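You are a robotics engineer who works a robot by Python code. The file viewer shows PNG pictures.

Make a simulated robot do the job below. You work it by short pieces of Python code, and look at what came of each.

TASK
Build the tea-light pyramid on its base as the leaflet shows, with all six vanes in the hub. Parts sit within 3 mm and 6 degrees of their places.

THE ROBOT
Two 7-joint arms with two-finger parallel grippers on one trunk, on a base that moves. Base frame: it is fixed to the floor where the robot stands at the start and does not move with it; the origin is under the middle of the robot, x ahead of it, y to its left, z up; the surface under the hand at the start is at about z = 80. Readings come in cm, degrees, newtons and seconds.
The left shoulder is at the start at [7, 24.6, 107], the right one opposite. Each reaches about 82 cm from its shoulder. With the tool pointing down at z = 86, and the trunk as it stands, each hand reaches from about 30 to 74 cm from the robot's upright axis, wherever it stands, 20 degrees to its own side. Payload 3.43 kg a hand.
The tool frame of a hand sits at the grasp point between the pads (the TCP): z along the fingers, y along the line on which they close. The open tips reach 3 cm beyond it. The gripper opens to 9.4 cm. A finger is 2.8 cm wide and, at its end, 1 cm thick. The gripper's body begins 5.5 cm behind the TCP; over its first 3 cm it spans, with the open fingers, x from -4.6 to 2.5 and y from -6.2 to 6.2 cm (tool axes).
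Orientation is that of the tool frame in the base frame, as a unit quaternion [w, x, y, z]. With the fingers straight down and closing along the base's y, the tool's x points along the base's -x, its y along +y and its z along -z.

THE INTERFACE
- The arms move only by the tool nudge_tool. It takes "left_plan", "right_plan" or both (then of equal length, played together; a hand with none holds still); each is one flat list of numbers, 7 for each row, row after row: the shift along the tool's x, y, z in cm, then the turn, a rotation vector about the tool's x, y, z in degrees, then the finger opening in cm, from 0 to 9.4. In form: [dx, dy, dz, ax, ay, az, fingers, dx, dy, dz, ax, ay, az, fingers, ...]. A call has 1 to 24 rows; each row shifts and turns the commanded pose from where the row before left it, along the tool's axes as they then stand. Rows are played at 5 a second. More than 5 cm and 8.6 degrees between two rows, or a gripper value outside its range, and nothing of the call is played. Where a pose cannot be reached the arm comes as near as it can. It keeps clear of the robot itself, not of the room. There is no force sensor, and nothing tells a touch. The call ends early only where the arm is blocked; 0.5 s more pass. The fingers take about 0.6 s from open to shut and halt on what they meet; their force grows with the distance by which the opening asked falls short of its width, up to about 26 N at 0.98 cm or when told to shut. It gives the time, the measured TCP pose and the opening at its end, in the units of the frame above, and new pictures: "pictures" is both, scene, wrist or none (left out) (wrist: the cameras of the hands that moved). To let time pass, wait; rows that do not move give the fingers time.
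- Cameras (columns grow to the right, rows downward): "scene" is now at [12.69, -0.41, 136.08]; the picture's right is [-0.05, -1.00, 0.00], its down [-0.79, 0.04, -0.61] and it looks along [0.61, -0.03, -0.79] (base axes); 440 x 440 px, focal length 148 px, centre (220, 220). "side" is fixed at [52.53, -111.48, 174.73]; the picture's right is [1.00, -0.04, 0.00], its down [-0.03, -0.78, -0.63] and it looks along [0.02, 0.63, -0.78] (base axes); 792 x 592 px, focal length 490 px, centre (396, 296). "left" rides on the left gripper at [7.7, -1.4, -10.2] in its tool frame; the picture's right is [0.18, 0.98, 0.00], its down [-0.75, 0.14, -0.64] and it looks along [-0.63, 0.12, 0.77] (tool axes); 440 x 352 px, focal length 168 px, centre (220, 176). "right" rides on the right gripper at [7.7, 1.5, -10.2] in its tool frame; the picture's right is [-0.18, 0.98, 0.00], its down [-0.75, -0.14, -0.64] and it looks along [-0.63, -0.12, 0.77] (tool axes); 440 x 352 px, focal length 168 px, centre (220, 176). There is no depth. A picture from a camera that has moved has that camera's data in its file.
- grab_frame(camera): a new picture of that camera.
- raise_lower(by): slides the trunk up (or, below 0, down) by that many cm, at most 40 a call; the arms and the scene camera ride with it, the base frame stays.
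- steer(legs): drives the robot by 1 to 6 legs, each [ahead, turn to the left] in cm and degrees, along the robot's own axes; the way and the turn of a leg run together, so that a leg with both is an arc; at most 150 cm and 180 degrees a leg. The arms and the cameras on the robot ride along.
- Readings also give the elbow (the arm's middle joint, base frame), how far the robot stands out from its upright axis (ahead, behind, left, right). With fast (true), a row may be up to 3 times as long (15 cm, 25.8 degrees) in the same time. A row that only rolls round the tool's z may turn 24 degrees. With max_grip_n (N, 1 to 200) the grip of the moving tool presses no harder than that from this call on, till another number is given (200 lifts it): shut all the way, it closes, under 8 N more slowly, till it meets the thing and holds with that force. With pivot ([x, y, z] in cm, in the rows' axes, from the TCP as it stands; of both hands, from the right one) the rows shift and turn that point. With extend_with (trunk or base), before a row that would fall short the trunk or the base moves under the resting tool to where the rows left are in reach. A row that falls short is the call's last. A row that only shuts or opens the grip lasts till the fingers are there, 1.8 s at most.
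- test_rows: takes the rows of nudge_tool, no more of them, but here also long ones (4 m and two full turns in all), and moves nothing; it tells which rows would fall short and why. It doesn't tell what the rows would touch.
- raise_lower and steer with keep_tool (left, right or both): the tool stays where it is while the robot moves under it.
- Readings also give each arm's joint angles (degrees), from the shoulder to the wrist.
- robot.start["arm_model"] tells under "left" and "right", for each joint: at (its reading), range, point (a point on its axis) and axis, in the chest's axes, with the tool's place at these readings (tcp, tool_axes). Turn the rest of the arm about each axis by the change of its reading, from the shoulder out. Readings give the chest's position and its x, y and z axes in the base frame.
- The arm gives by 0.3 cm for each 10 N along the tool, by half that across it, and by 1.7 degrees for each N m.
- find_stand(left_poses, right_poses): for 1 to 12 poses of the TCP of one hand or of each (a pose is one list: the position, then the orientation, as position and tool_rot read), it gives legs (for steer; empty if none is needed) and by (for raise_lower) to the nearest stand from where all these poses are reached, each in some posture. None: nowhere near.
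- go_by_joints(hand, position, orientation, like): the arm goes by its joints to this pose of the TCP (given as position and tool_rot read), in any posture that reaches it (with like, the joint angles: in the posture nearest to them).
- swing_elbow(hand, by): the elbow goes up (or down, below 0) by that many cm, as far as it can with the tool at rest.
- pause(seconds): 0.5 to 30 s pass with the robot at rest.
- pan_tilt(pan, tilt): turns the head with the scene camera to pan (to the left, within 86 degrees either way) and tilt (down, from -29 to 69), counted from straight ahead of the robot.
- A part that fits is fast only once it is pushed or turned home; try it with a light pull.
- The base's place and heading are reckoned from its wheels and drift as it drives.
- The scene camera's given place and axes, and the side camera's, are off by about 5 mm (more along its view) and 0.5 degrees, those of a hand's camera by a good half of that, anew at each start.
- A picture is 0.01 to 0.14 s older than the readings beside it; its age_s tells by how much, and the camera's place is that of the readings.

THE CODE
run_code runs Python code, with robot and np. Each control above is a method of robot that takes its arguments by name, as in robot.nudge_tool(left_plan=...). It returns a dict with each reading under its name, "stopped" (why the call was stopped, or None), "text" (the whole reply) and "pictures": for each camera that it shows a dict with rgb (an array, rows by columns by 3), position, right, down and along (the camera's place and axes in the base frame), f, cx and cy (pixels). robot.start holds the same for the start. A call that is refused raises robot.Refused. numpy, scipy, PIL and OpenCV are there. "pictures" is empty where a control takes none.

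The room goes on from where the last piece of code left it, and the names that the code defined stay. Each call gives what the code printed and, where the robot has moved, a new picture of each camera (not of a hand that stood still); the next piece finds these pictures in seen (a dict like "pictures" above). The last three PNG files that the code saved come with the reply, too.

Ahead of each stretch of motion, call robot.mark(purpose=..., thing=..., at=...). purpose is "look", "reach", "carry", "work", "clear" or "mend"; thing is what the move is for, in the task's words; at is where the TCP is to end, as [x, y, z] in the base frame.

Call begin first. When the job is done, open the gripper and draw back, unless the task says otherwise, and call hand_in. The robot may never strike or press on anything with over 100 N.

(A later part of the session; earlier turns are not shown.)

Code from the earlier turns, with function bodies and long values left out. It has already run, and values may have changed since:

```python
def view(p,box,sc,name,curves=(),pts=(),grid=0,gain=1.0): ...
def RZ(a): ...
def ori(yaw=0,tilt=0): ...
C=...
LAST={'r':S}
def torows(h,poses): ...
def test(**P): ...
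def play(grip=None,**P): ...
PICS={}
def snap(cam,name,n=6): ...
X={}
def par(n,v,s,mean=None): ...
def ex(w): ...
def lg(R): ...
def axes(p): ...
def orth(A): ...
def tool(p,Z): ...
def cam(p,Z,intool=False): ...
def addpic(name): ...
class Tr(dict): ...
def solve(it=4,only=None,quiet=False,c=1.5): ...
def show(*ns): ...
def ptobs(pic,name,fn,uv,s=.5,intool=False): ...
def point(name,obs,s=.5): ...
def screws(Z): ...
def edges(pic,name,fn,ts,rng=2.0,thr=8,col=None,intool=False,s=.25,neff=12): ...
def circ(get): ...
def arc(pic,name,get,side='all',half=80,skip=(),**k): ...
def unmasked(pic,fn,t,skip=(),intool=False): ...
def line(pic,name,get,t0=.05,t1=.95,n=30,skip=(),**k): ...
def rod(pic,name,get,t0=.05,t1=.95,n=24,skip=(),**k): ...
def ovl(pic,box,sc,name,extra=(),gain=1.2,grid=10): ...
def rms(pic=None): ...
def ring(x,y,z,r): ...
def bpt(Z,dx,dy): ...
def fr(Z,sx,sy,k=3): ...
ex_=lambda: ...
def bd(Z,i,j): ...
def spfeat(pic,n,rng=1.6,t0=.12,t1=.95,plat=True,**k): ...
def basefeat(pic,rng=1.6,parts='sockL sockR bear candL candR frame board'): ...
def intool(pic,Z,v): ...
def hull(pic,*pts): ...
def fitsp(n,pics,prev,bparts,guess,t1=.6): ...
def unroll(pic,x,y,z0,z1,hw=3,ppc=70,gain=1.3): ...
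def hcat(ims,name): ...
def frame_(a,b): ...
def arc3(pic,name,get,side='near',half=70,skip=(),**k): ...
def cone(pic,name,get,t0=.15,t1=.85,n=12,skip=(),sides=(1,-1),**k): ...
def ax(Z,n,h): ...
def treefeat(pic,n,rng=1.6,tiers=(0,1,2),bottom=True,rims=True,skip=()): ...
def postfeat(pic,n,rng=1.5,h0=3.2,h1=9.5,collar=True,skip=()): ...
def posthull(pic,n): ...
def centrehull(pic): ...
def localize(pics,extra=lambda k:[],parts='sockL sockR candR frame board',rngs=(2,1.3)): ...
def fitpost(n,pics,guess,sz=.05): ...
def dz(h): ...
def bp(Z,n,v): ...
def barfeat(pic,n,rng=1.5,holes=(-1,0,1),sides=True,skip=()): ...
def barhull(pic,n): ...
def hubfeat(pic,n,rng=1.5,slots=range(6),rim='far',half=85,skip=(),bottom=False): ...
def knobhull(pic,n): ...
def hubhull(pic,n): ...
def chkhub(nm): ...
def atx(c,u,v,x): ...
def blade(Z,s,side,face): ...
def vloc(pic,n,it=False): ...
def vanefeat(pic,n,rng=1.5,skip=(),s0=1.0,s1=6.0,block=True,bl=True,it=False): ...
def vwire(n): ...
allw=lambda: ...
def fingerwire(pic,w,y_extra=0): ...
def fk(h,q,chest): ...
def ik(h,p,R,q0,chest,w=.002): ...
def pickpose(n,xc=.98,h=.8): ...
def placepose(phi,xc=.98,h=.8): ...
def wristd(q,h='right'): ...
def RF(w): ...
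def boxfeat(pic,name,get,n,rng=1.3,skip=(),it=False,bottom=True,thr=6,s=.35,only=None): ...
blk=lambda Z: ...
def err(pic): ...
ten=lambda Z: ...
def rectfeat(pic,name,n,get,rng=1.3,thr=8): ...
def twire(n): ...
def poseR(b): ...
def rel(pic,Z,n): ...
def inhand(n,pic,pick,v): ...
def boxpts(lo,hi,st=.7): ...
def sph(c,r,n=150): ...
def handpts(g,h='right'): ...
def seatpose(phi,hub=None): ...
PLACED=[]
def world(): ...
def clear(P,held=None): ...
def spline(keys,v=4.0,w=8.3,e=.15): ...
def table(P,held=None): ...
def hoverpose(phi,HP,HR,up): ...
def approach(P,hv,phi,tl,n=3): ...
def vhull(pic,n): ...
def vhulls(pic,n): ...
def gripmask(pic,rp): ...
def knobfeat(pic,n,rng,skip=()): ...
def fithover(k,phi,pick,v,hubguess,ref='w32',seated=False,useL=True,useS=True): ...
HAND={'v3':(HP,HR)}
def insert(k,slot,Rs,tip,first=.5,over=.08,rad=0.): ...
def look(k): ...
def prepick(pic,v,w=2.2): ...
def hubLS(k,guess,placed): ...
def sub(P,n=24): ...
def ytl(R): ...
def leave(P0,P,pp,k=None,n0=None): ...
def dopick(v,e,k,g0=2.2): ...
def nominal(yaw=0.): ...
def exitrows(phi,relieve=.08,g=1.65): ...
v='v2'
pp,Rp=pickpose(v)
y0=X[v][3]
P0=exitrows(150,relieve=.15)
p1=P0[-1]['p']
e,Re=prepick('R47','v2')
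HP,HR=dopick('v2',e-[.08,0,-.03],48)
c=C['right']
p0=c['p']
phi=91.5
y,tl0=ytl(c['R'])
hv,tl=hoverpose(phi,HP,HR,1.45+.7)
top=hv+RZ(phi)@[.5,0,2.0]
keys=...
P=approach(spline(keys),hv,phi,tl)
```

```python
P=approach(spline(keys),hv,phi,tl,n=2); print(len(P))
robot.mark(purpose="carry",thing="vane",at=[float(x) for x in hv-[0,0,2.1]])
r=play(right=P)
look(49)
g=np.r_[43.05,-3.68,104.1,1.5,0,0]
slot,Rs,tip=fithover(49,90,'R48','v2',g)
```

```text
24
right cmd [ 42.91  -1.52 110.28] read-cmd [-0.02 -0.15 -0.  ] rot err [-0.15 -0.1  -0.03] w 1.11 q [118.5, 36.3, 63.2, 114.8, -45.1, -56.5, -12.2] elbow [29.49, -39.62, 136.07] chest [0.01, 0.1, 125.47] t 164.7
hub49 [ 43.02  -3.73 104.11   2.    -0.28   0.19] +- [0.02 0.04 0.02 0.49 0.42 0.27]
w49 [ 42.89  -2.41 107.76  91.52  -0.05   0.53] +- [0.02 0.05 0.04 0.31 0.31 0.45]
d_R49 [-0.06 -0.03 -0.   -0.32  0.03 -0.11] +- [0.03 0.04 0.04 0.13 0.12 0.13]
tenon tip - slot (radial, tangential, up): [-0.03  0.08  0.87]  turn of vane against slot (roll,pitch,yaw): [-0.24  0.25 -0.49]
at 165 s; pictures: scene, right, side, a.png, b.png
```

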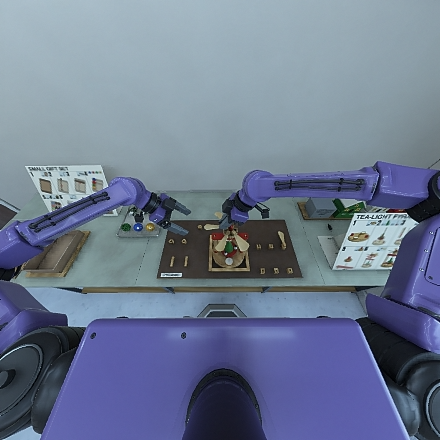

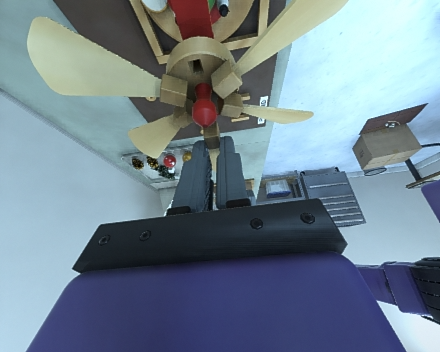

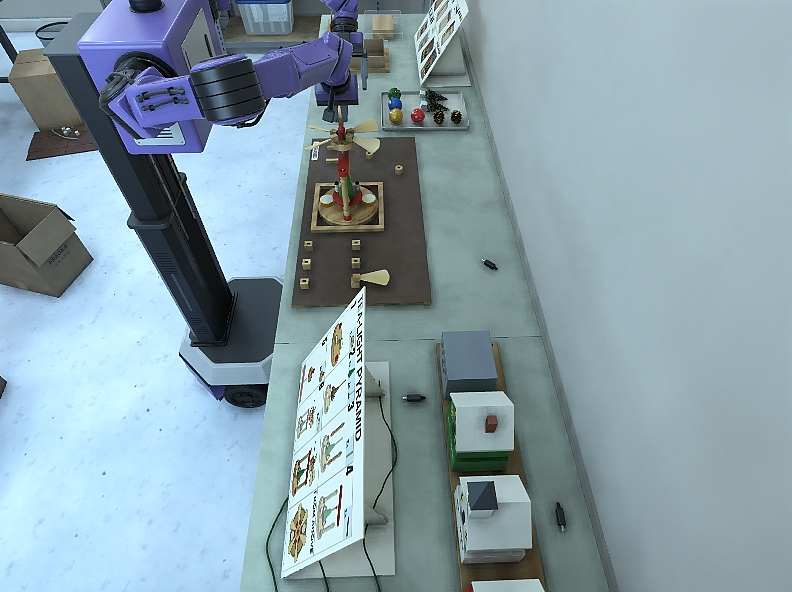

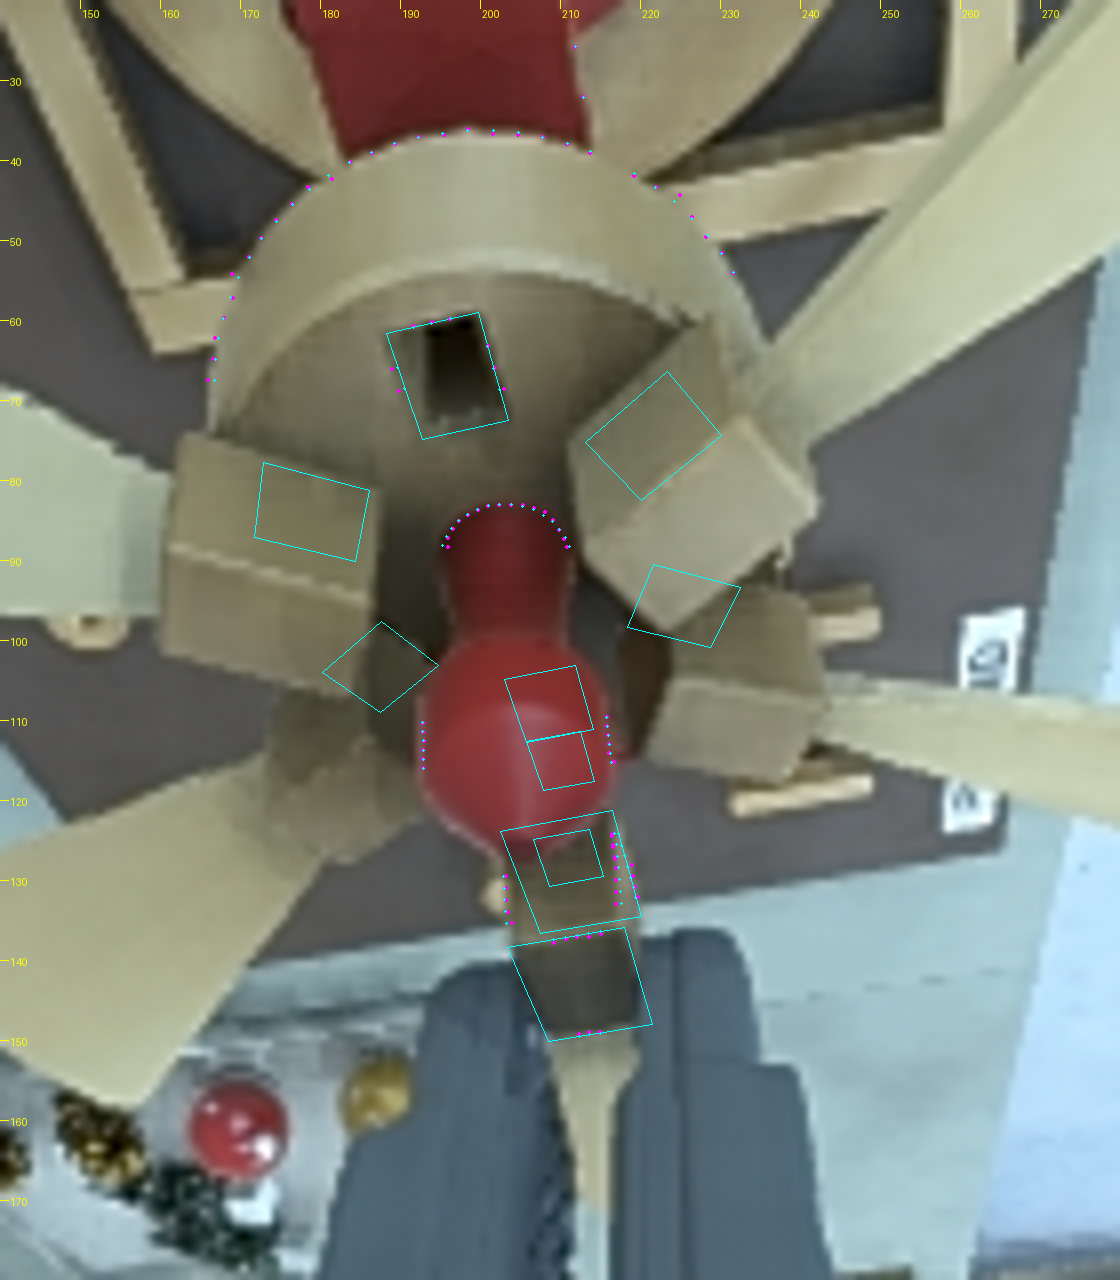

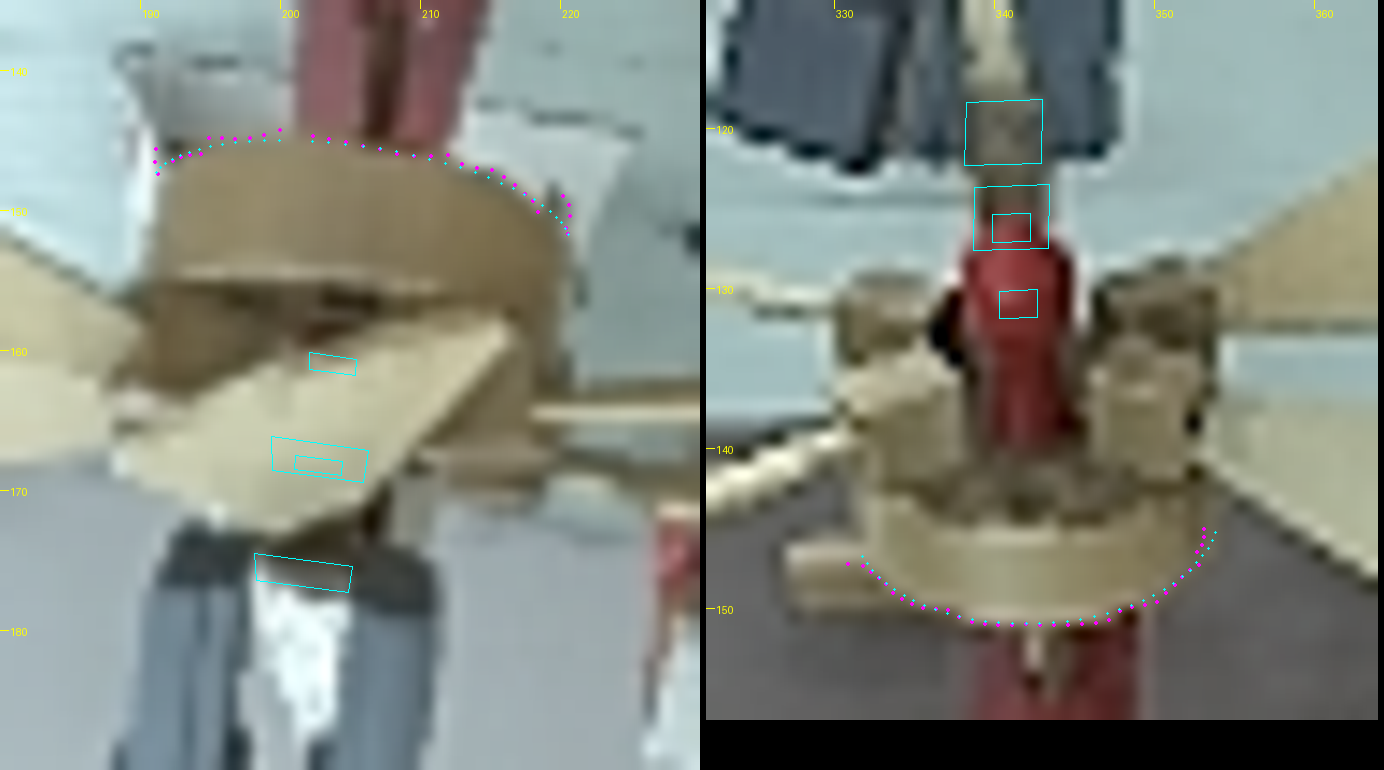

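```python
full=insert(49,slot,Rs,tip,first=.5,over=.05,rad=.04)
look(50)
g=X['hub49'].copy(); g[4:]=[-2,0]
slot,Rs,tip=fithover(50,90,'R48','v2',g,seated=True,useL=False)
```

```text
right cmd [ 42.99  -1.47 108.92] read-cmd [ 0.08 -0.07 -0.08] rot err [-0.2   0.05  0.03] w 1.11 q [115.9, 36.1, 63.6, 114.0, -46.6, -56.3, -12.9] elbow [30.06, -39.59, 135.0] chest [0.01, 0.1, 125.44] t 166.3
after entry [ 0.06 -0.02  0.04]
right cmd [ 42.99  -1.48 108.03] read-cmd [-0.01 -0.09  0.04] rot err [-0.04  0.05  0.02] w 1.11 q [115.3, 35.8, 63.0, 114.1, -47.7, -55.2, -13.1] elbow [30.26, -39.42, 135.01] chest [0.0, 0.1, 125.44] t 167.3
seated [ 0.09 -0.07  0.07]
hub50 [ 42.96  -3.77 104.15   2.19  -0.29   0.33] +- [0.02 0.05 0.03 0.46 0.44 0.29]
w50 [ 42.93  -2.4  105.62  91.89   0.31  -0.15] +- [0.03 0.05 0.04 0.33 0.32 0.51]
d_R50 [-0.09 -0.06  0.13 -0.24  0.23 -0.06] +- [0.02 0.05 0.04 0.13 0.12 0.13]
tenon tip - slot (radial, tangential, up): [ 0.07 -0.01 -1.3 ]  turn of vane against slot (roll,pitch,yaw): [-0.02 -0.45 -0.3 ]
at 167 s; pictures: scene, right, side, a.png, b.png
```

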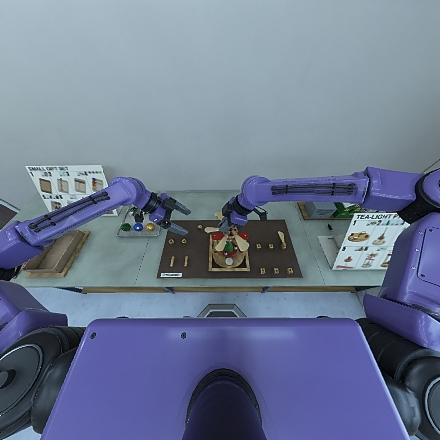

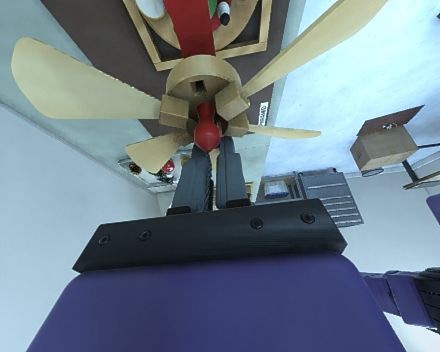

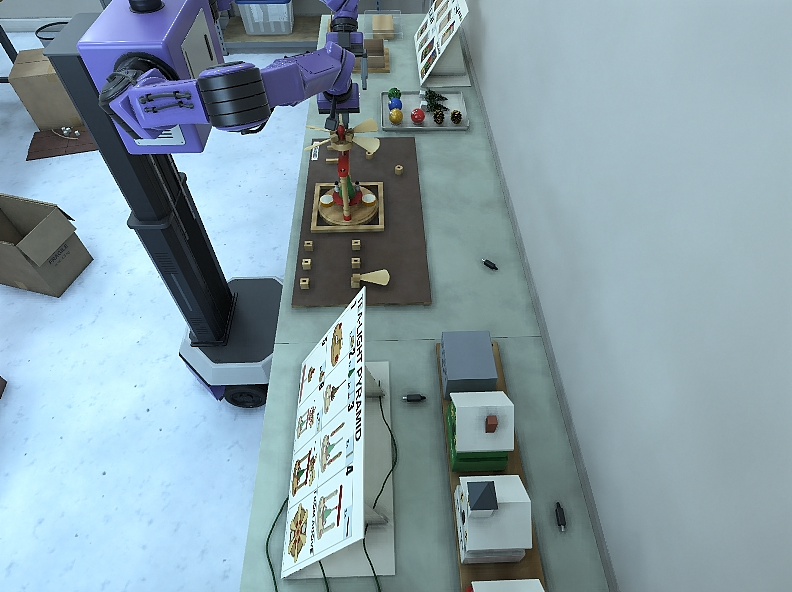

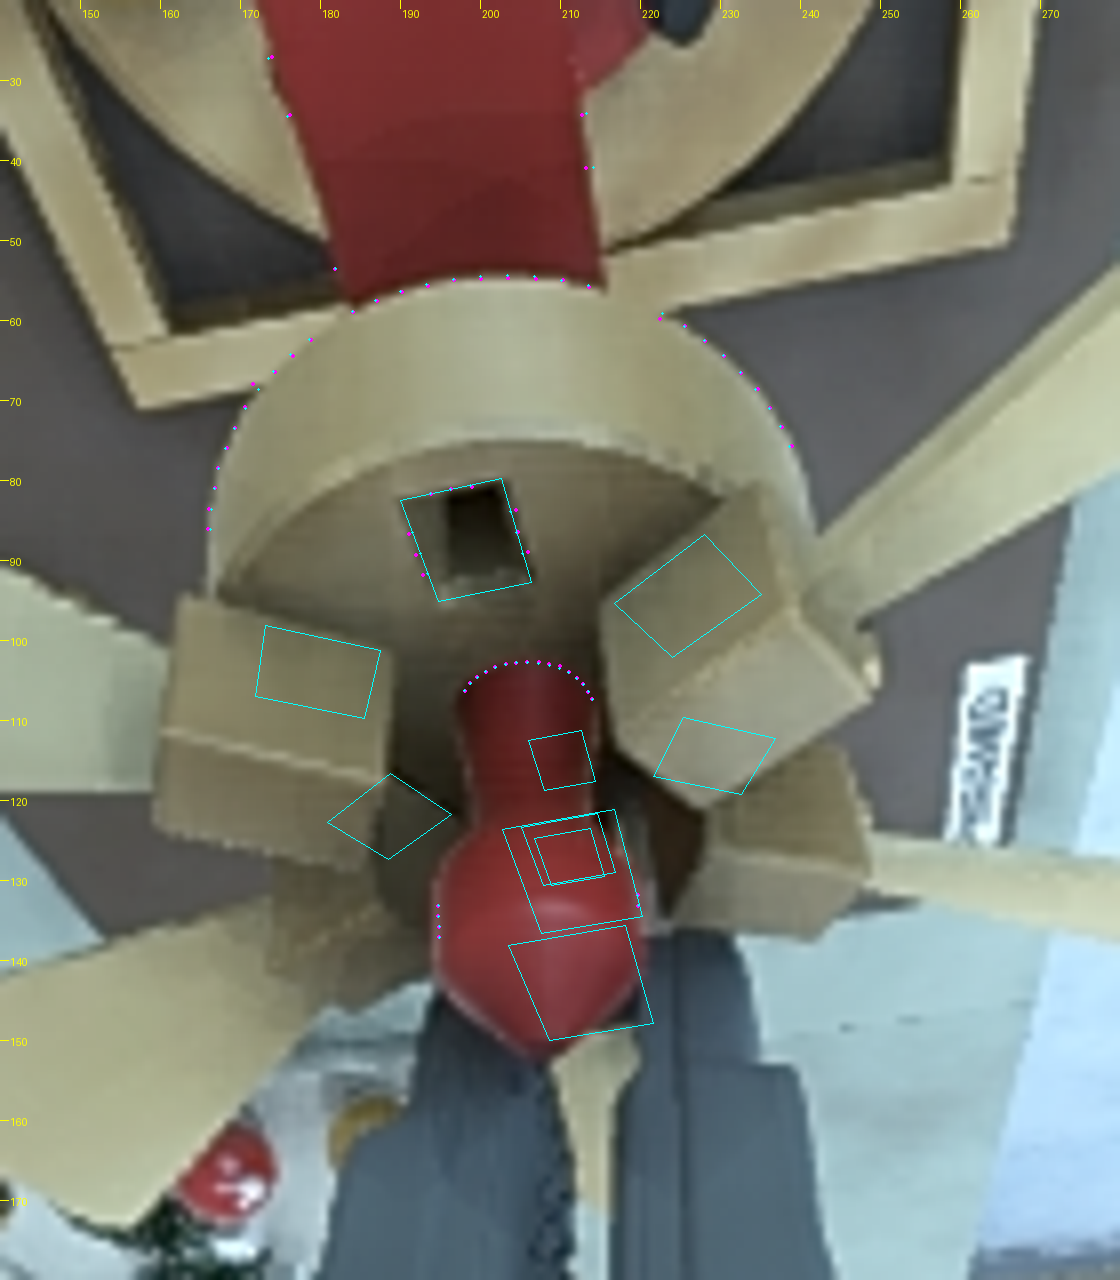

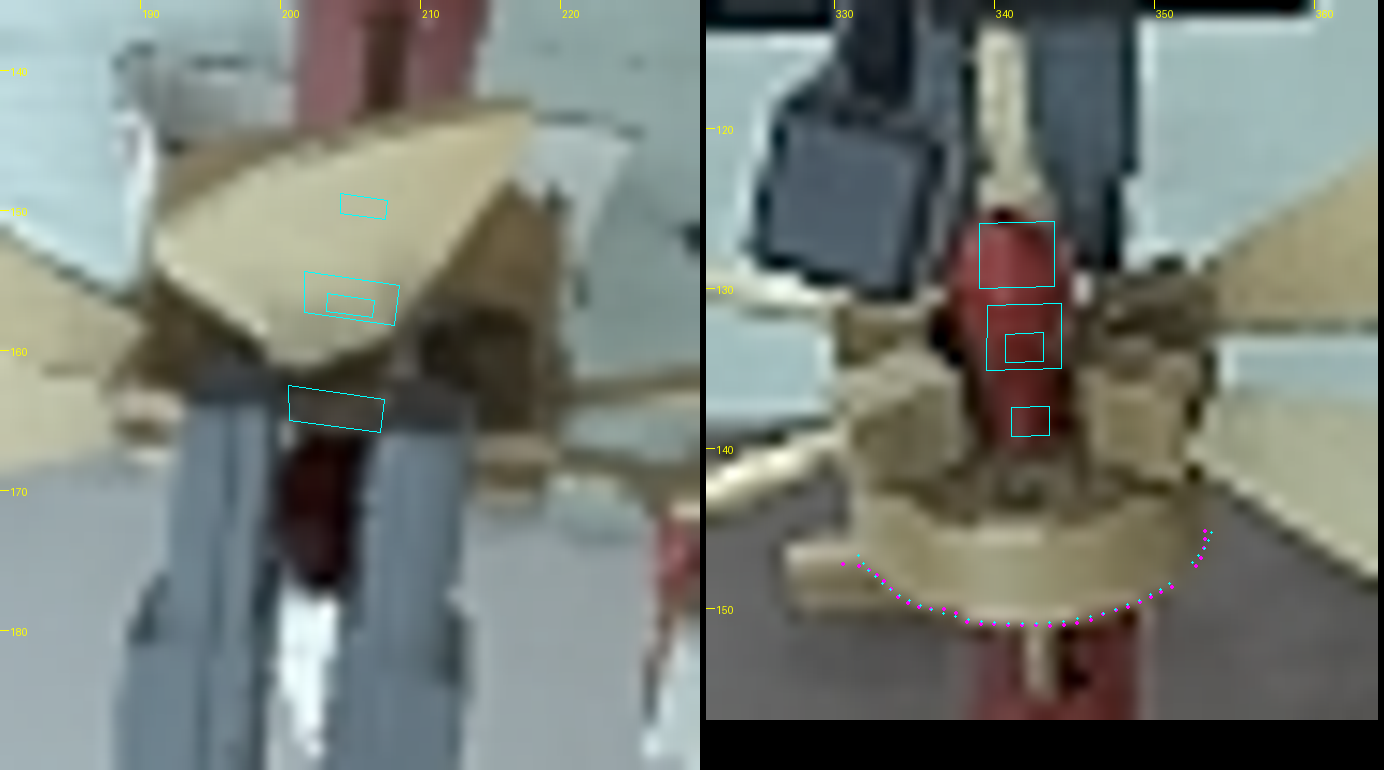

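```python
PLACED.append(90); nominal(2.0)
c=C['right']; y,tl=ytl(c['R']); print(y,tl)
v='v5'; pp,Rp=pickpose(v); y0=X[v][3]
P0=exitrows(92,relieve=.08,g=1.55); p1=P0[-1]['p']
keys=[[*p1,y,tl,1.65],[*(p1+RZ(92)@[.3,0,2.3]),y,tl,1.65],[43.3,-4,114,84,tl,1.8],[44.3,-14,113,62,25,2.2],[45.5,-25,107,35,24,2.2],[46,-31.3,98,10,24,2.2],[*(pp+[0,0,4.8]),y0+1,24,2.2],[*(pp+[0,0,2.8]),y0,24,2.2]]
P=spline(keys)
for i,q in enumerate(P): q['g']=1.55 if i<4 else 2.2
table(P0+P); print(len(P))
test(right=P0+sub(P,17)+[dict(P[-1],p=pp)])
```

```text
91.93911592080038 27.034657868603883
[[ 43.   -1.5 108.1   0.   39.1   0.   99. ]
 [ 43.   -1.5 108.1   0.   39.1   0.2  99. ]
 [ 43.   -1.3 108.8   0.   39.2   0.2  99. ]
 [ 43.   -1.2 109.8   0.   39.2   0.4  99. ]
 [ 43.   -1.  110.4  91.9  39.3   1.2  99. ]
 [ 43.   -0.9 112.4  91.8  39.4   2.3  99. ]
 [ 43.2  -2.7 113.7  87.1  38.5   2.8  99. ]
 [ 43.4  -5.3 114.   81.   37.1   2.7  99. ]
 [ 43.7  -8.  113.8  75.1  36.    3.6  99. ]
 [ 44.  -10.7 113.5  69.3  35.    4.5  99. ]
 [ 44.2 -13.3 113.1  63.5  34.2   6.   99. ]
 [ 44.5 -15.9 112.5  57.6  33.6   7.7  99. ]
 [ 44.8 -18.5 111.5  51.8  33.1   8.8  99. ]
 [ 45.1 -20.9 110.1  46.1  32.8   9.5  99. ]
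 [ 45.3 -23.2 108.5  40.4  32.6  10.2  99. ]
 [ 45.5 -25.2 106.8  34.4  32.5  10.9  99. ]
 [ 45.7 -27.  105.   28.2  32.6  12.1  99. ]
 [ 45.8 -28.6 103.   22.1  32.8  13.1  99. ]
 [ 45.9 -30.  100.7  16.1  33.2  12.5  99. ]
 [ 46.  -31.2  98.2  10.4  33.9   9.9  99. ]
 [ 46.  -32.2  95.4   5.1  34.8   7.2  99. ]
 [ 46.  -32.7  92.7   1.5  35.8   4.5  99. ]
 [ 46.  -32.7  90.8   0.3  36.6   2.6  99. ]
 [ 46.  -32.7  90.2   0.   36.9   2.   99. ]]
20
every row is in reach
at 167 s; pictures: scene, side
```

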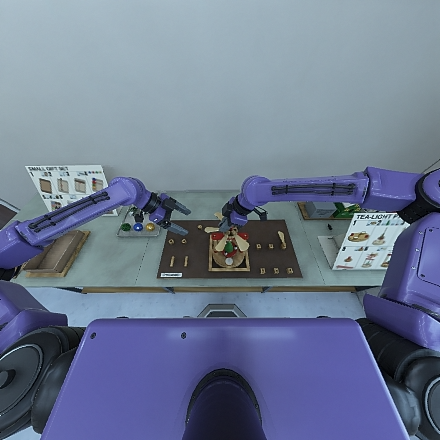

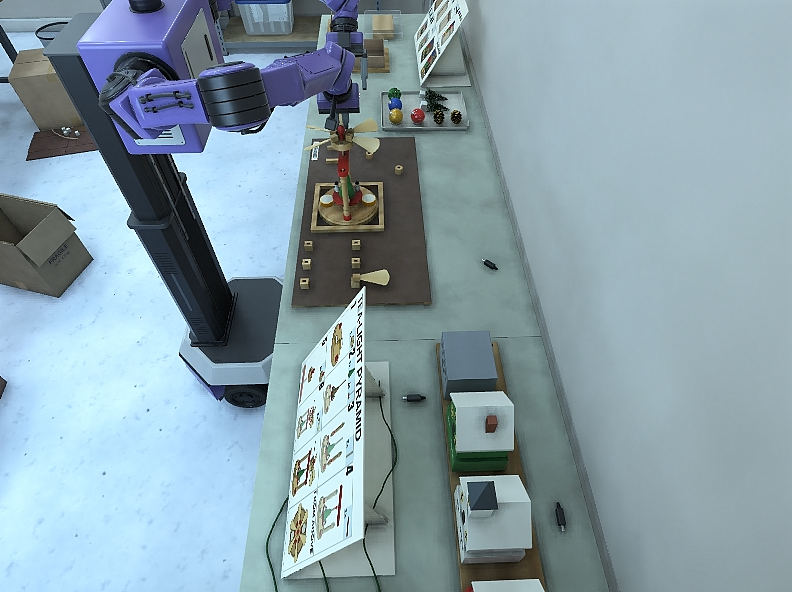

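```python
def ray_(p,u,v):
    d=np.array(p['right'])*(u-p['cx'])/p['f']+np.array(p['down'])*(v-p['cy'])/p['f']+np.array(p['along']); return np.array(p['position']),d/np.linalg.norm(d)
def tri_(*rays):
    A=sum(np.eye(3)-np.outer(d,d) for o,d in rays); b=sum((np.eye(3)-np.outer(d,d))@o for o,d in rays); return np.linalg.solve(A,b)
cor=tri_(ray_(seen['side'],365,288),ray_(seen['scene'],355,213)); print('leaflet corner',cor)
if cor[1]<-46:
    r=leave(P0,P,pp,n0=3)
    look(51)
    e,Re=prepick('R51','v5')
    ovl('R51',(110,50,290,190),6,'a.png',vwire('v5'))
    hcat([view(PICS['L51'],(150,115,270,205),6,None,grid=10),view(PICS['S51'],(295,95,395,170),7.2,None,grid=10)],'b.png')
```

```text
leaflet corner [ 49.03 -54.6  106.96]
right cmd [ 43.17  -2.75 113.75] read-cmd [-0.01 -0.08 -0.05] rot err [ 0.29  0.04 -0.11] w 1.54 q [122.0, 39.7, 64.8, 116.0, -42.5, -59.9, -7.3] elbow [28.07, -41.18, 137.14] chest [0.12, 0.03, 125.68] t 169.5
right cmd [ 46.   -32.72  90.2 ] read-cmd [-0.08 -0.15 -0.09] rot err [ 0.06 -0.24  0.2 ] w 2.14 q [115.8, 69.0, 28.6, 119.6, -117.6, -47.2, 81.3] elbow [18.55, -51.06, 128.06] chest [0.05, 0.1, 125.23] t 173.4
d_R51 [ 0.04 -0.07 -0.07 -0.06 -0.11  0.07] +- [0.02 0.01 0.02 0.05 0.07 0.07]
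v5 [ 45.02 -32.73  84.98   0.21   0.39   1.57] +- [0.01 0.01 0.01 0.11 0.13 0.11]
corner error [ 0.05 -0.1  -0.08] [ 0.18 -0.21  0.19]
at 173 s; pictures: scene, right, side, a.png, b.png
```

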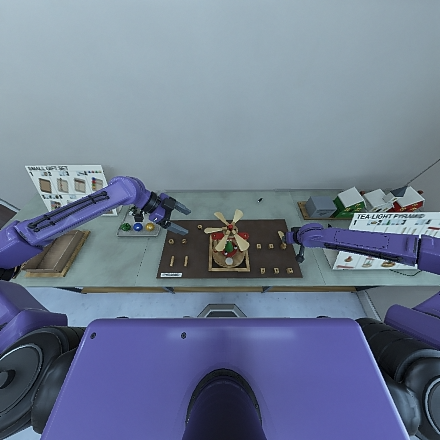

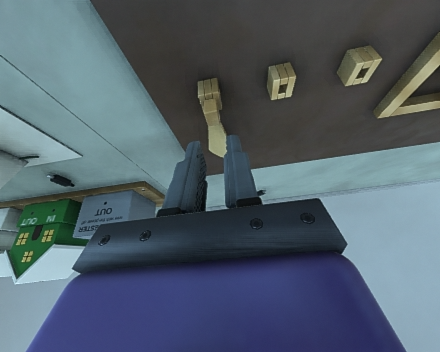

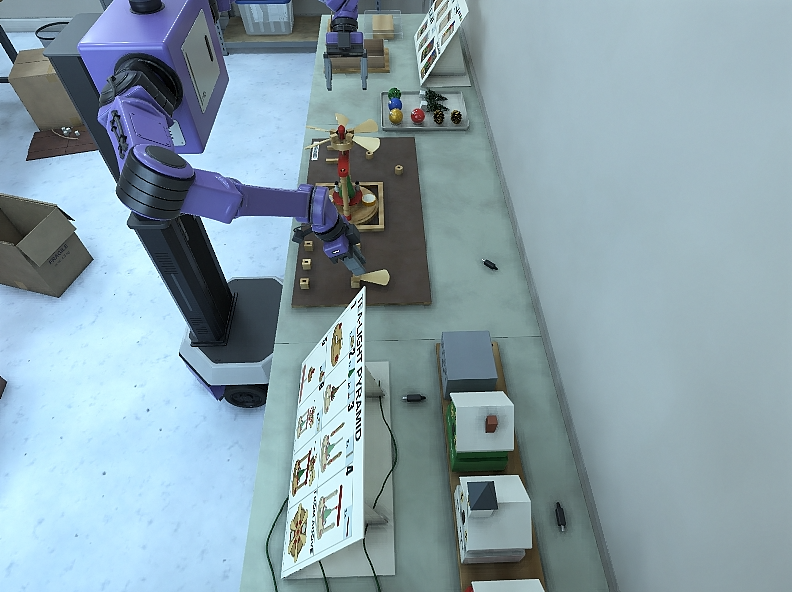

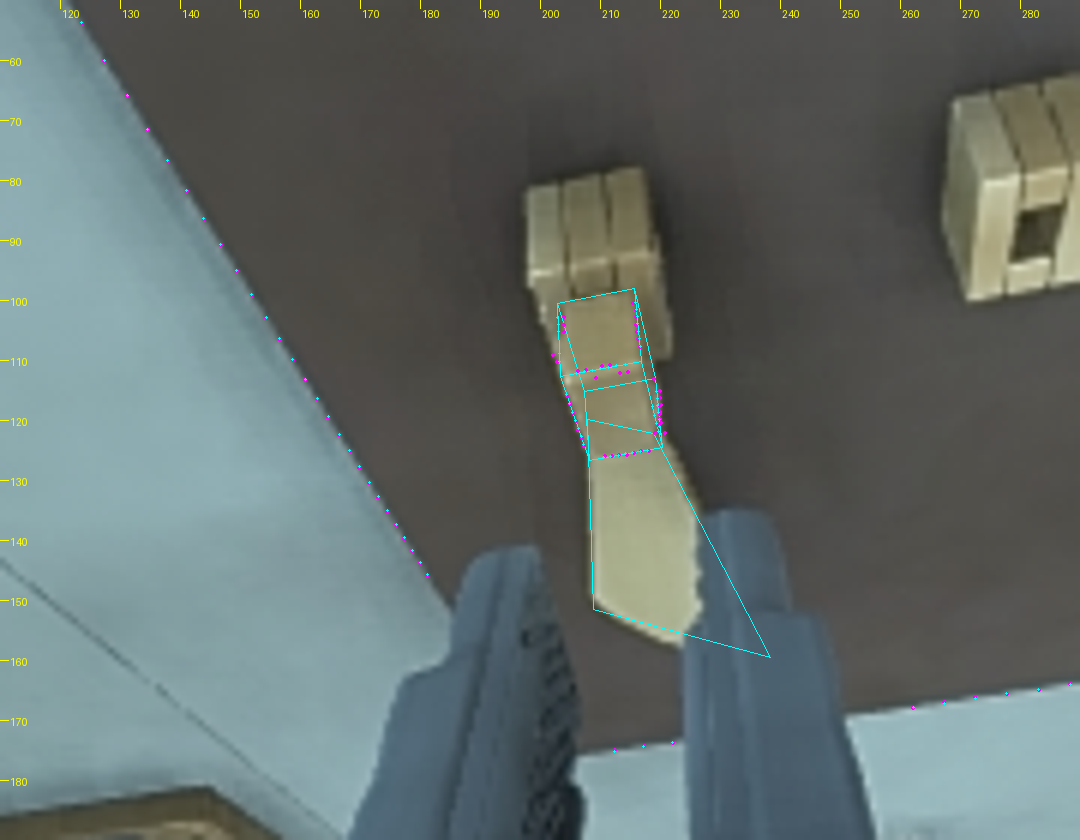

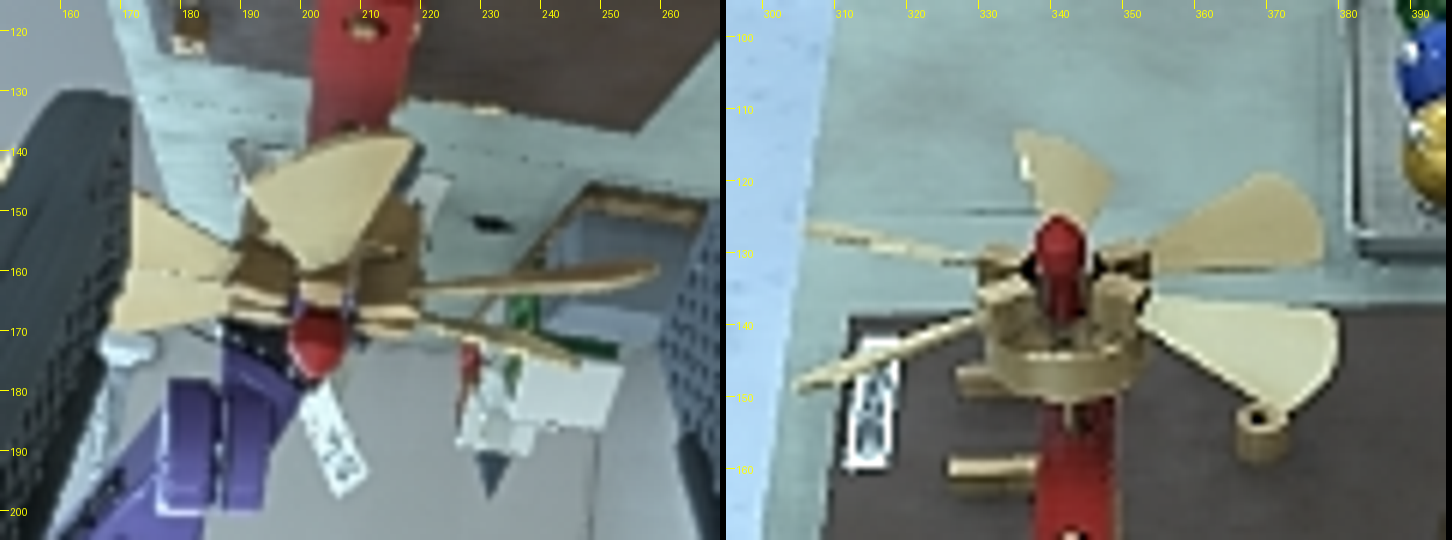

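```python
HP,HR=dopick('v5',e-[.07,0,.03],52)
c=C['right']; p0=c['p']; y,tl0=ytl(c['R'])
phi=-87.8
hv,tl=hoverpose(phi,HP,HR,1.45+.7); print(hv,tl)
top=hv+RZ(phi)@[.5,0,2.0]
keysN=[[*p0,y,tl0,0],[*(p0+[0,0,2.8]),y,tl0,0],[46,-30.5,101,-12,24.5,0],[45,-21,112,-45,25.5,0],[*(top+[.2,-3.5,1.5]),-80,tl,0],[*top,phi,tl,0]]
PN=approach(spline(keysN),hv,phi,tl); print(len(PN)); test(right=sub(PN+[dict(PN[-1],p=hv-[0,0,2.4])]))
phi=272.2
keysP=[[*p0,y,tl0,0],[*(p0+[0,0,2.8]),y,tl0,0],[46,-31,99,18,24,0],[45.5,-26,109,80,24,0],[44.5,-18,114,160,25,0],[43.5,-11,114.5,230,25.5,0],[*(top+[0,-1,1.2]),264,tl,0],[*top,phi,tl,0]]
PP=approach(spline(keysP),hv,phi,tl); print(len(PP)); test(right=sub(PP+[dict(PP[-1],p=hv-[0,0,2.4])]))
```

```text
right cmd [ 46.02 -32.63  87.5 ] read-cmd [-0.04  0.    0.03] rot err [ 0.06 -0.24  0.04] w 1.09 q [109.7, 65.4, 29.9, 116.4, -123.1, -43.6, 85.8] elbow [20.55, -50.31, 127.11] chest [0.04, 0.1, 125.23] t 175.2
dz [-0.09 -0.1   0.02]
d_R52 [-0.05 -0.03  0.05 -0.13 -0.12 -0.04] +- [0.07 0.07 0.07 0.14 0.14 0.14]
v5 [ 45.02 -32.73  84.98   0.21   0.39   1.57] +- [0.01 0.01 0.01 0.11 0.13 0.11]
g52 [ 45.03 -32.74  85.     0.4    0.09   2.54] +- [0.02 0.01 0.02 0.28 0.28 0.52]
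corner err [-0.05 -0.06  0.03]
rel stand [ 1.91 -0.03  1.94] rel seen [ 1.89 -0.05  1.93] 25.787915741416654 26.758908659625597
[ 43.11  -5.81 110.33] 26.758908659625597
22
every row is in reach
46
every row is in reach
at 175 s; pictures: scene, right, side, a.png
```

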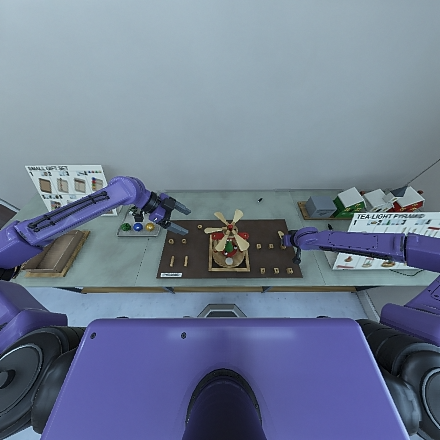

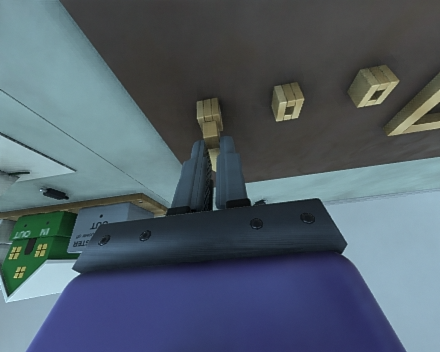

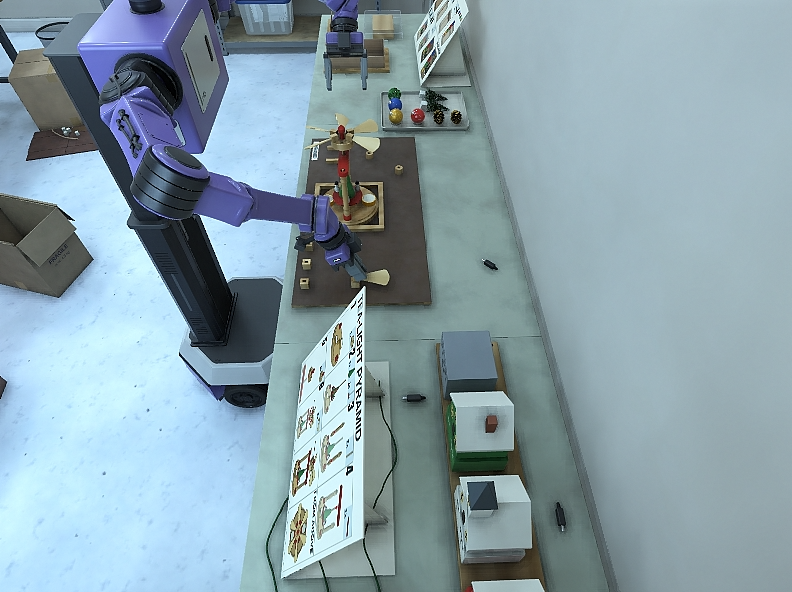

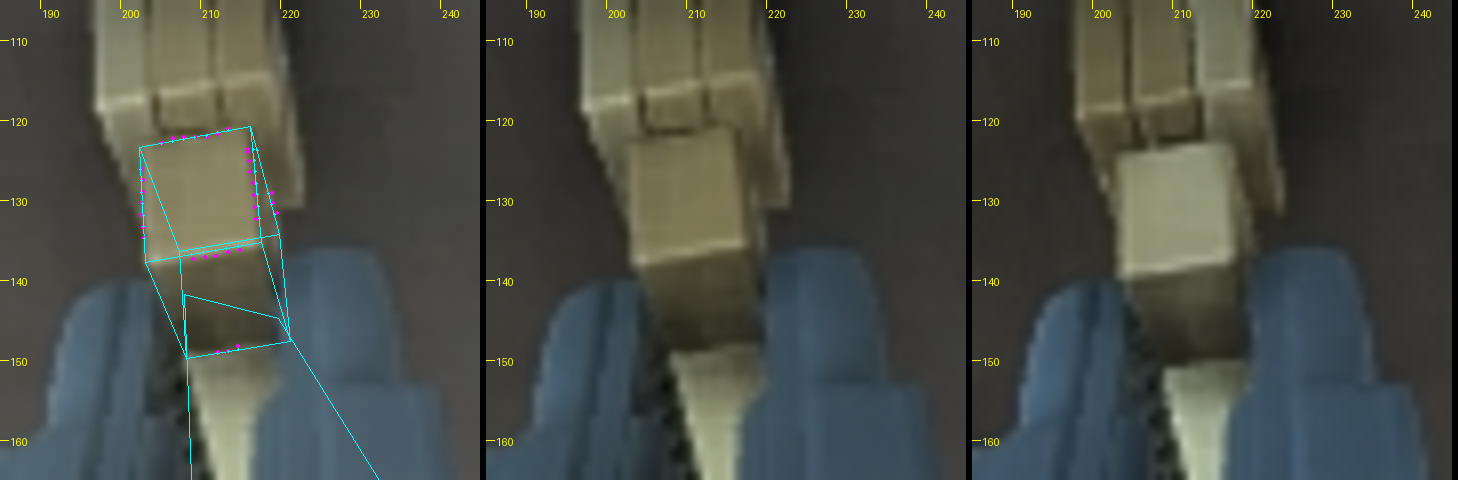

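```python
for a in(-95,-105,-115):
    print(a); test(right=sub(PN,20)+[dict(PN[-1],R=ori(a,tl),p=hv-[0,0,2.4])])
table(PN,(HP,HR))
q=np.array(LAST['r']['right_joint angles']); ch=np.array(LAST['r']['chest position'])
for s in PN:
    o=ik('right',s['p'],s['R'],q,ch); q=o[0] if isinstance(o,tuple) else o
    print(np.round(q), o[1:] if isinstance(o,tuple) else '')
```

```text
-95
right hand would fall short: row 21 (row 21: the arm would meet the robot's body; short by 0.5 cm and 1.0 degrees; another posture of the arm reaches the last pose; with extend_with the robot looks for a place from which the rows are in reach)
-105
right hand would fall short: row 21 (row 21: the arm would meet the robot's body; short by 1.5 cm and 10.0 degrees; another posture of the arm reaches the last pose; with extend_with the robot looks for a place from which the rows are in reach)
-115
right hand would fall short: row 21 (row 21: the arm would meet the robot's body; short by 1.8 cm and 20.0 degrees; another posture of the arm reaches the last pose; with extend_with the robot looks for a place from which the rows are in reach)
[[ 46.  -32.6  88.2   0.2  38.    3.3   1.1]
 [ 46.  -32.6  90.2   0.2  36.9   4.6   2.5]
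 [ 46.  -32.4  93.6  -1.3  35.3   7.3   5.1]
 [ 46.  -31.7  96.9  -5.2  33.8  10.6   8.5]
 [ 46.  -30.9  99.9 -10.1  32.7  13.6  11.6]
 [ 46.  -29.8 102.7 -15.2  32.   11.8  14.5]
 [ 45.9 -28.4 105.3 -20.7  31.6  10.2  15.8]
 [ 45.7 -26.7 107.5 -26.4  31.5   9.2  14.5]
 [ 45.5 -24.9 109.5 -32.3  31.9   8.9  13.2]
 [ 45.2 -23.  111.  -38.6  32.7   8.9  12. ]
 [ 45.  -21.  112.  -45.2  33.8   9.4  10.8]
 [ 44.7 -18.9 112.6 -52.   35.1  10.    9.7]
 [ 44.3 -16.9 113.1 -58.8  36.5   9.4   9. ]
 [ 44.  -14.8 113.5 -65.6  38.1   8.7   8.2]
 [ 43.6 -12.6 113.7 -72.2  39.9   7.9   6.8]
 [ 43.4 -10.3 113.8 -78.7  41.8   6.5   5.1]
 [ 43.2  -8.1 113.3 -84.   43.5   4.8   3.1]
 [ 43.1  -6.8 112.6 -86.9  44.6   3.4   1.6]
 [ 43.1  -6.3 112.3 -87.8  44.9   2.9   1.1]
 [ 43.1  -6.1 111.7 -87.8  44.9   2.3   1. ]
 [ 43.1  -6.  111.  -87.8  45.    1.8   0.6]
 [ 43.1  -5.8 110.3 -87.8  45.1   1.3   0.4]]
[ 110.   67.   31.  117. -121.  -45.   84.] (np.float64(3.664818669395413e-05),)
[ 115.   69.   30.  119. -117.  -48.   81.] (np.float64(0.00024264359978155752),)
[ 121.   72.   30.  123. -111.  -54.   80.] (np.float64(0.00027055883566125434),)
[ 126.   74.   31.  126. -105.  -62.   84.] (np.float64(0.00015614167360948657),)
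[ 128.   73.   34.  129. -100.  -69.   91.] (np.float64(0.00015533053242098406),)
[132.  71.  36. 130. -94. -75. 100.] (np.float64(0.00030733275425763406),)
[135.  66.  37. 131. -88. -80. 109.] (np.float64(0.0003286787434906212),)
[137.  60.  39. 131. -81. -83. 118.] (np.float64(0.00033131352649167926),)
[139.  54.  41. 130. -74. -86. 127.] (np.float64(0.00032203275692882293),)
[141.  47.  43. 129. -67. -88. 136.] (np.float64(0.0003053439573755117),)
[142.  40.  44. 126. -61. -89. 144.] (np.float64(0.00028539830130193806),)
[142.  33.  45. 123. -54. -90. 152.] (np.float64(0.00026416035252638855),)
[142.  27.  46. 120. -48. -91. 159.] (np.float64(0.0002508886924420369),)
[143.  21.  47. 116. -41. -92. 165.] (np.float64(0.0002445228428875545),)
[143.  15.  47. 112. -34. -93. 171.] (np.float64(0.0002440882345393629),)
[146.   6.  44. 108. -26. -90. 171.] (np.float64(0.00038628133505252336),)
[147.  -2.  42. 103. -18. -88. 171.] (np.float64(0.0003395937110473325),)
[148.  -7.  40. 101. -13. -87. 171.] (np.float64(0.00019515586056038882),)
[148.  -9.  39. 100. -11. -86. 171.] (np.float64(4.394729240318636e-06),)
[147.  -9.  39. 100. -12. -85. 171.] (np.float64(1.1045682064184903e-05),)
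[147. -10.  39. 100. -12. -84. 171.] (np.float64(1.0658343505346702e-05),)
[146. -11.  39.  99. -12. -83. 171.] (np.float64(1.1209440262480603e-05),)
at 175 s; pictures: scene, side
```

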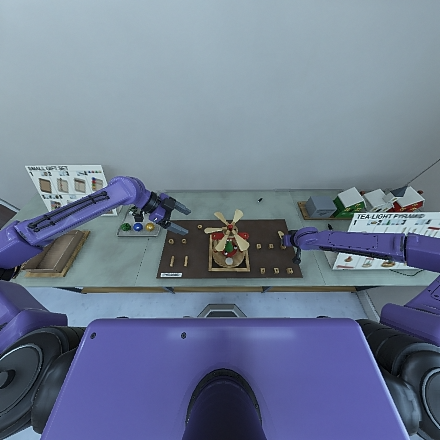

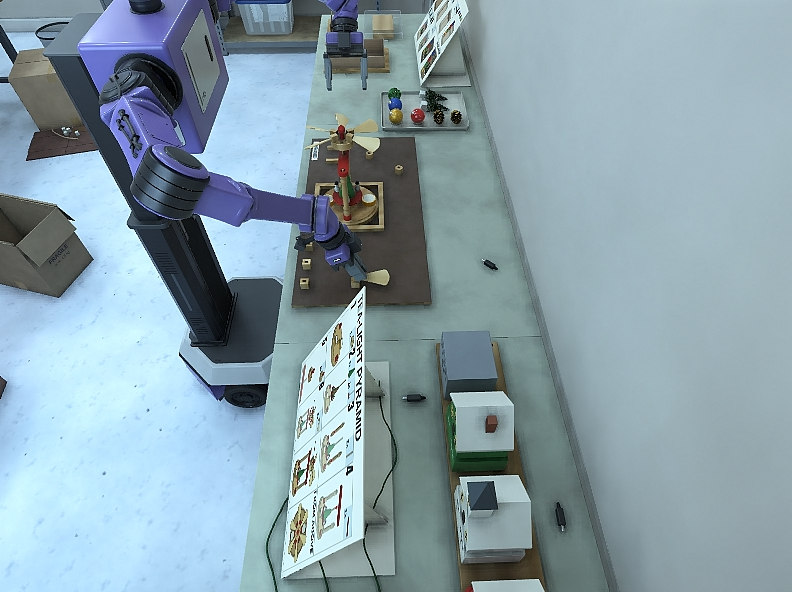

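```python
for a in(280,290):
    print(a); test(right=sub(PP,22)+[dict(PP[-1],R=ori(a,tl),p=hv-[0,0,2.4])])
table(PP,(HP,HR))
q=np.array(LAST['r']['right_joint angles'])
for i,s in enumerate(PP):
    q,_=ik('right',s['p'],s['R'],q,ch)
    if i%4==0 or i==len(PP)-1: print(np.round(q),_)
```

```text
280
every row is in reach
290
every row is in reach
[[ 46.  -32.6  87.8   0.2  38.2   3.1   0.9]
 [ 46.  -32.6  88.7   0.2  37.7   3.7   1.5]
 [ 46.  -32.6  90.2   0.2  36.9   4.9   2.7]
 [ 46.  -32.5  92.3   1.3  36.    6.6   4.5]
 [ 46.  -32.2  94.4   4.7  35.2   8.7   6.6]
 [ 46.  -31.7  96.5   9.9  34.5  10.9   8.7]
 [ 46.  -31.1  98.6  16.6  34.1  12.9  10.8]
 [ 46.  -30.5 100.5  23.6  34.   14.9  12.8]
 [ 45.9 -29.9 102.1  30.8  34.1  15.3  14.2]
 [ 45.9 -29.4 103.6  38.3  34.5  14.8  12.6]
 [ 45.8 -28.8 104.8  45.8  35.   14.5  11.2]
 [ 45.8 -28.2 106.   53.5  35.6  14.1  10.1]
 [ 45.7 -27.6 107.   61.2  36.3  13.8   9.5]
 [ 45.6 -26.9 107.9  69.   37.1  13.6   9.1]
 [ 45.5 -26.3 108.7  76.8  37.9  13.5   8.5]
 [ 45.5 -25.6 109.4  84.7  38.7  13.4   7.8]
 [ 45.4 -24.8 110.1  92.5  39.6  13.    7.5]
 [ 45.3 -24.1 110.8 100.4  40.4  12.6   7.5]
 [ 45.2 -23.3 111.4 108.2  41.2  12.2   7.7]
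 [ 45.1 -22.5 112.  116.1  42.   12.    7.9]
 [ 45.  -21.7 112.6 123.9  42.8  12.    7.6]
 [ 44.9 -20.9 113.  131.8  43.5  11.9   6.8]
 [ 44.8 -20.1 113.4 139.7  44.1  11.5   6.1]
 [ 44.7 -19.3 113.7 147.6  44.8  11.1   5.7]
 [ 44.6 -18.5 113.9 155.5  45.3  10.8   5.3]
 [ 44.5 -17.7 114.  163.5  45.8  10.5   5.1]
 [ 44.3 -16.9 114.1 171.4  46.2  10.1   5. ]
 [ 44.2 -16.1 114.2 179.3  46.5   9.7   5.1]
 [ 44.1 -15.3 114.3 187.3  46.7   9.3   5.3]
 [ 44.  -14.5 114.4 195.2  46.8   9.    5.5]
 [ 43.9 -13.7 114.4 203.2  46.9   8.7   5.8]
 [ 43.8 -12.9 114.5 211.1  46.9   8.2   6.1]
 [ 43.6 -12.1 114.5 219.1  46.8   7.6   6.4]
 [ 43.5 -11.3 114.5 227.   46.7   7.1   6.1]
 [ 43.4 -10.5 114.5 234.9  46.5   6.6   5.5]
 [ 43.3  -9.6 114.4 242.8  46.3   6.1   4.8]
 [ 43.2  -8.8 114.1 250.6  46.    5.6   3.9]
 [ 43.2  -8.1 113.9 257.3  45.7   5.    3.2]
 [ 43.1  -7.4 113.6 262.8  45.5   4.4   2.6]
 [ 43.1  -6.9 113.2 267.   45.2   3.9   2. ]
 [ 43.1  -6.6 112.7 269.9  45.1   3.3   1.5]
 [ 43.1  -6.4 112.4 271.6  44.9   3.    1.2]
 [ 43.1  -6.3 112.3 272.2  44.9   2.9   1.1]
 [ 43.1  -6.1 111.7 272.2  44.9   2.3   1. ]
 [ 43.1  -6.  111.  272.2  45.    1.8   0.6]
 [ 43.1  -5.8 110.3 272.2  45.1   1.3   0.4]]
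[ 110.   66.   30.  117. -122.  -44.   85.] 1.5257372352760936e-05
[ 125.   74.   27.  123. -107.  -52.   70.] 0.0003893048647697957
[136.  81.  31. 125. -81. -61.  29.] 0.0004076259246998898
[137.  78.  38. 121. -55. -69.  -8.] 0.00033554530145358765
[132.  68.  46. 113. -34. -80. -38.] 0.0002488369671061249
[127.  57.  53. 105. -20. -94. -60.] 7.036738832491564e-05
[ 122.   45.   59.   99.  -11. -109.  -77.] 3.992697053322094e-05
[ 118.   35.   64.   95.   -8. -121.  -93.] 1.6382292440758038e-05
[ 115.   27.   70.   95.  -10. -131. -109.] 8.006186007808393e-06
[ 110.   20.   77.   97.  -16. -141. -123.] 1.1497769011643564e-05
[ 104.   18.   83.   99.  -23. -146. -132.] 2.120550203429774e-05
[ 101.   17.   83.  100.  -27. -145. -133.] 1.8638590897680937e-05
[ 100.   16.   83.   99.  -29. -144. -134.] 1.8767684502109235e-05
at 175 s; pictures: scene, side
```

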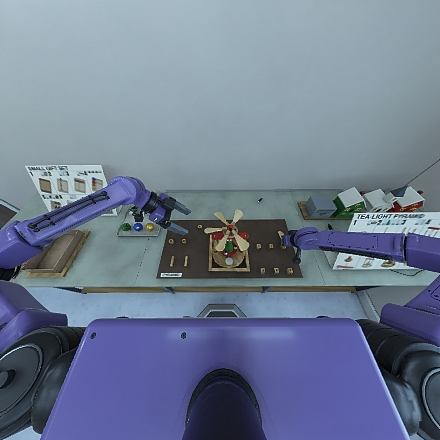

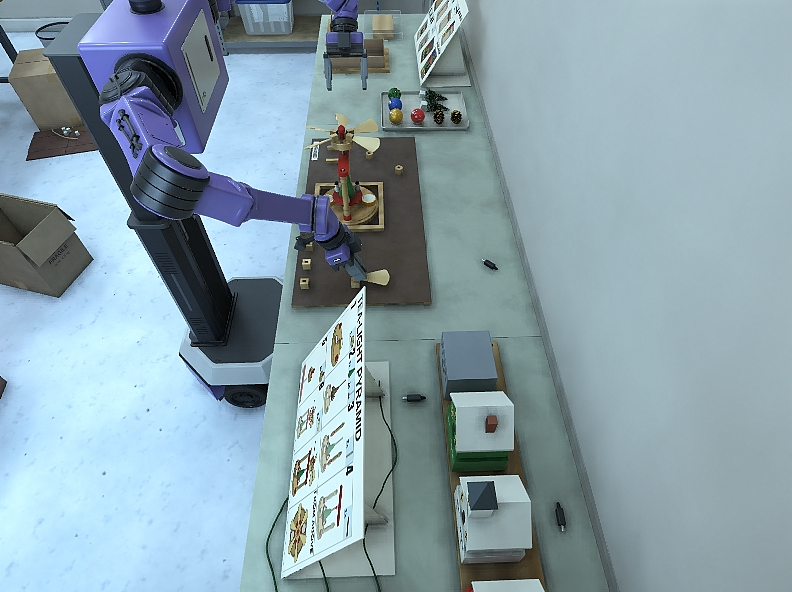

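```python
HP=HP*[1,.3,1]; HAND['v5']=(HP,HR)
robot.mark(purpose="carry",thing="vane",at=[float(x) for x in hv-[0,0,2.1]])
r=play(right=PP)
look(53)
g=np.r_[43.02,-3.66,104.1,2.2,-1.5,0]
slot,Rs,tip=fithover(53,270,'R52','v5',g,useL=False)
```

```text
right cmd [ 43.11  -5.81 110.33] read-cmd [-0.1  -0.16 -0.03] rot err [ 0.02  0.09 -0.06] w 1.09 q [101.7, 16.3, 81.5, 99.5, -29.8, -141.1, -136.2] elbow [35.07, -29.79, 130.57] chest [0.05, 0.07, 125.52] t 185.4
hub53 [ 42.88  -3.63 104.14   2.21  -0.12  -0.02] +- [0.04 0.06 0.03 5.   0.89 0.32]
w53 [ 42.95  -5.14 107.81 -87.71  -0.1    0.59] +- [0.04 0.06 0.06 0.31 0.31 0.45]
d_R53 [-0.09 -0.11  0.06 -0.19  0.15 -0.12] +- [0.04 0.06 0.06 0.13 0.13 0.13]
tenon tip - slot (radial, tangential, up): [0.17 0.01 0.87]  turn of vane against slot (roll,pitch,yaw): [-0.12  0.71  0.08]
at 185 s; pictures: scene, right, side, a.png, b.png
```

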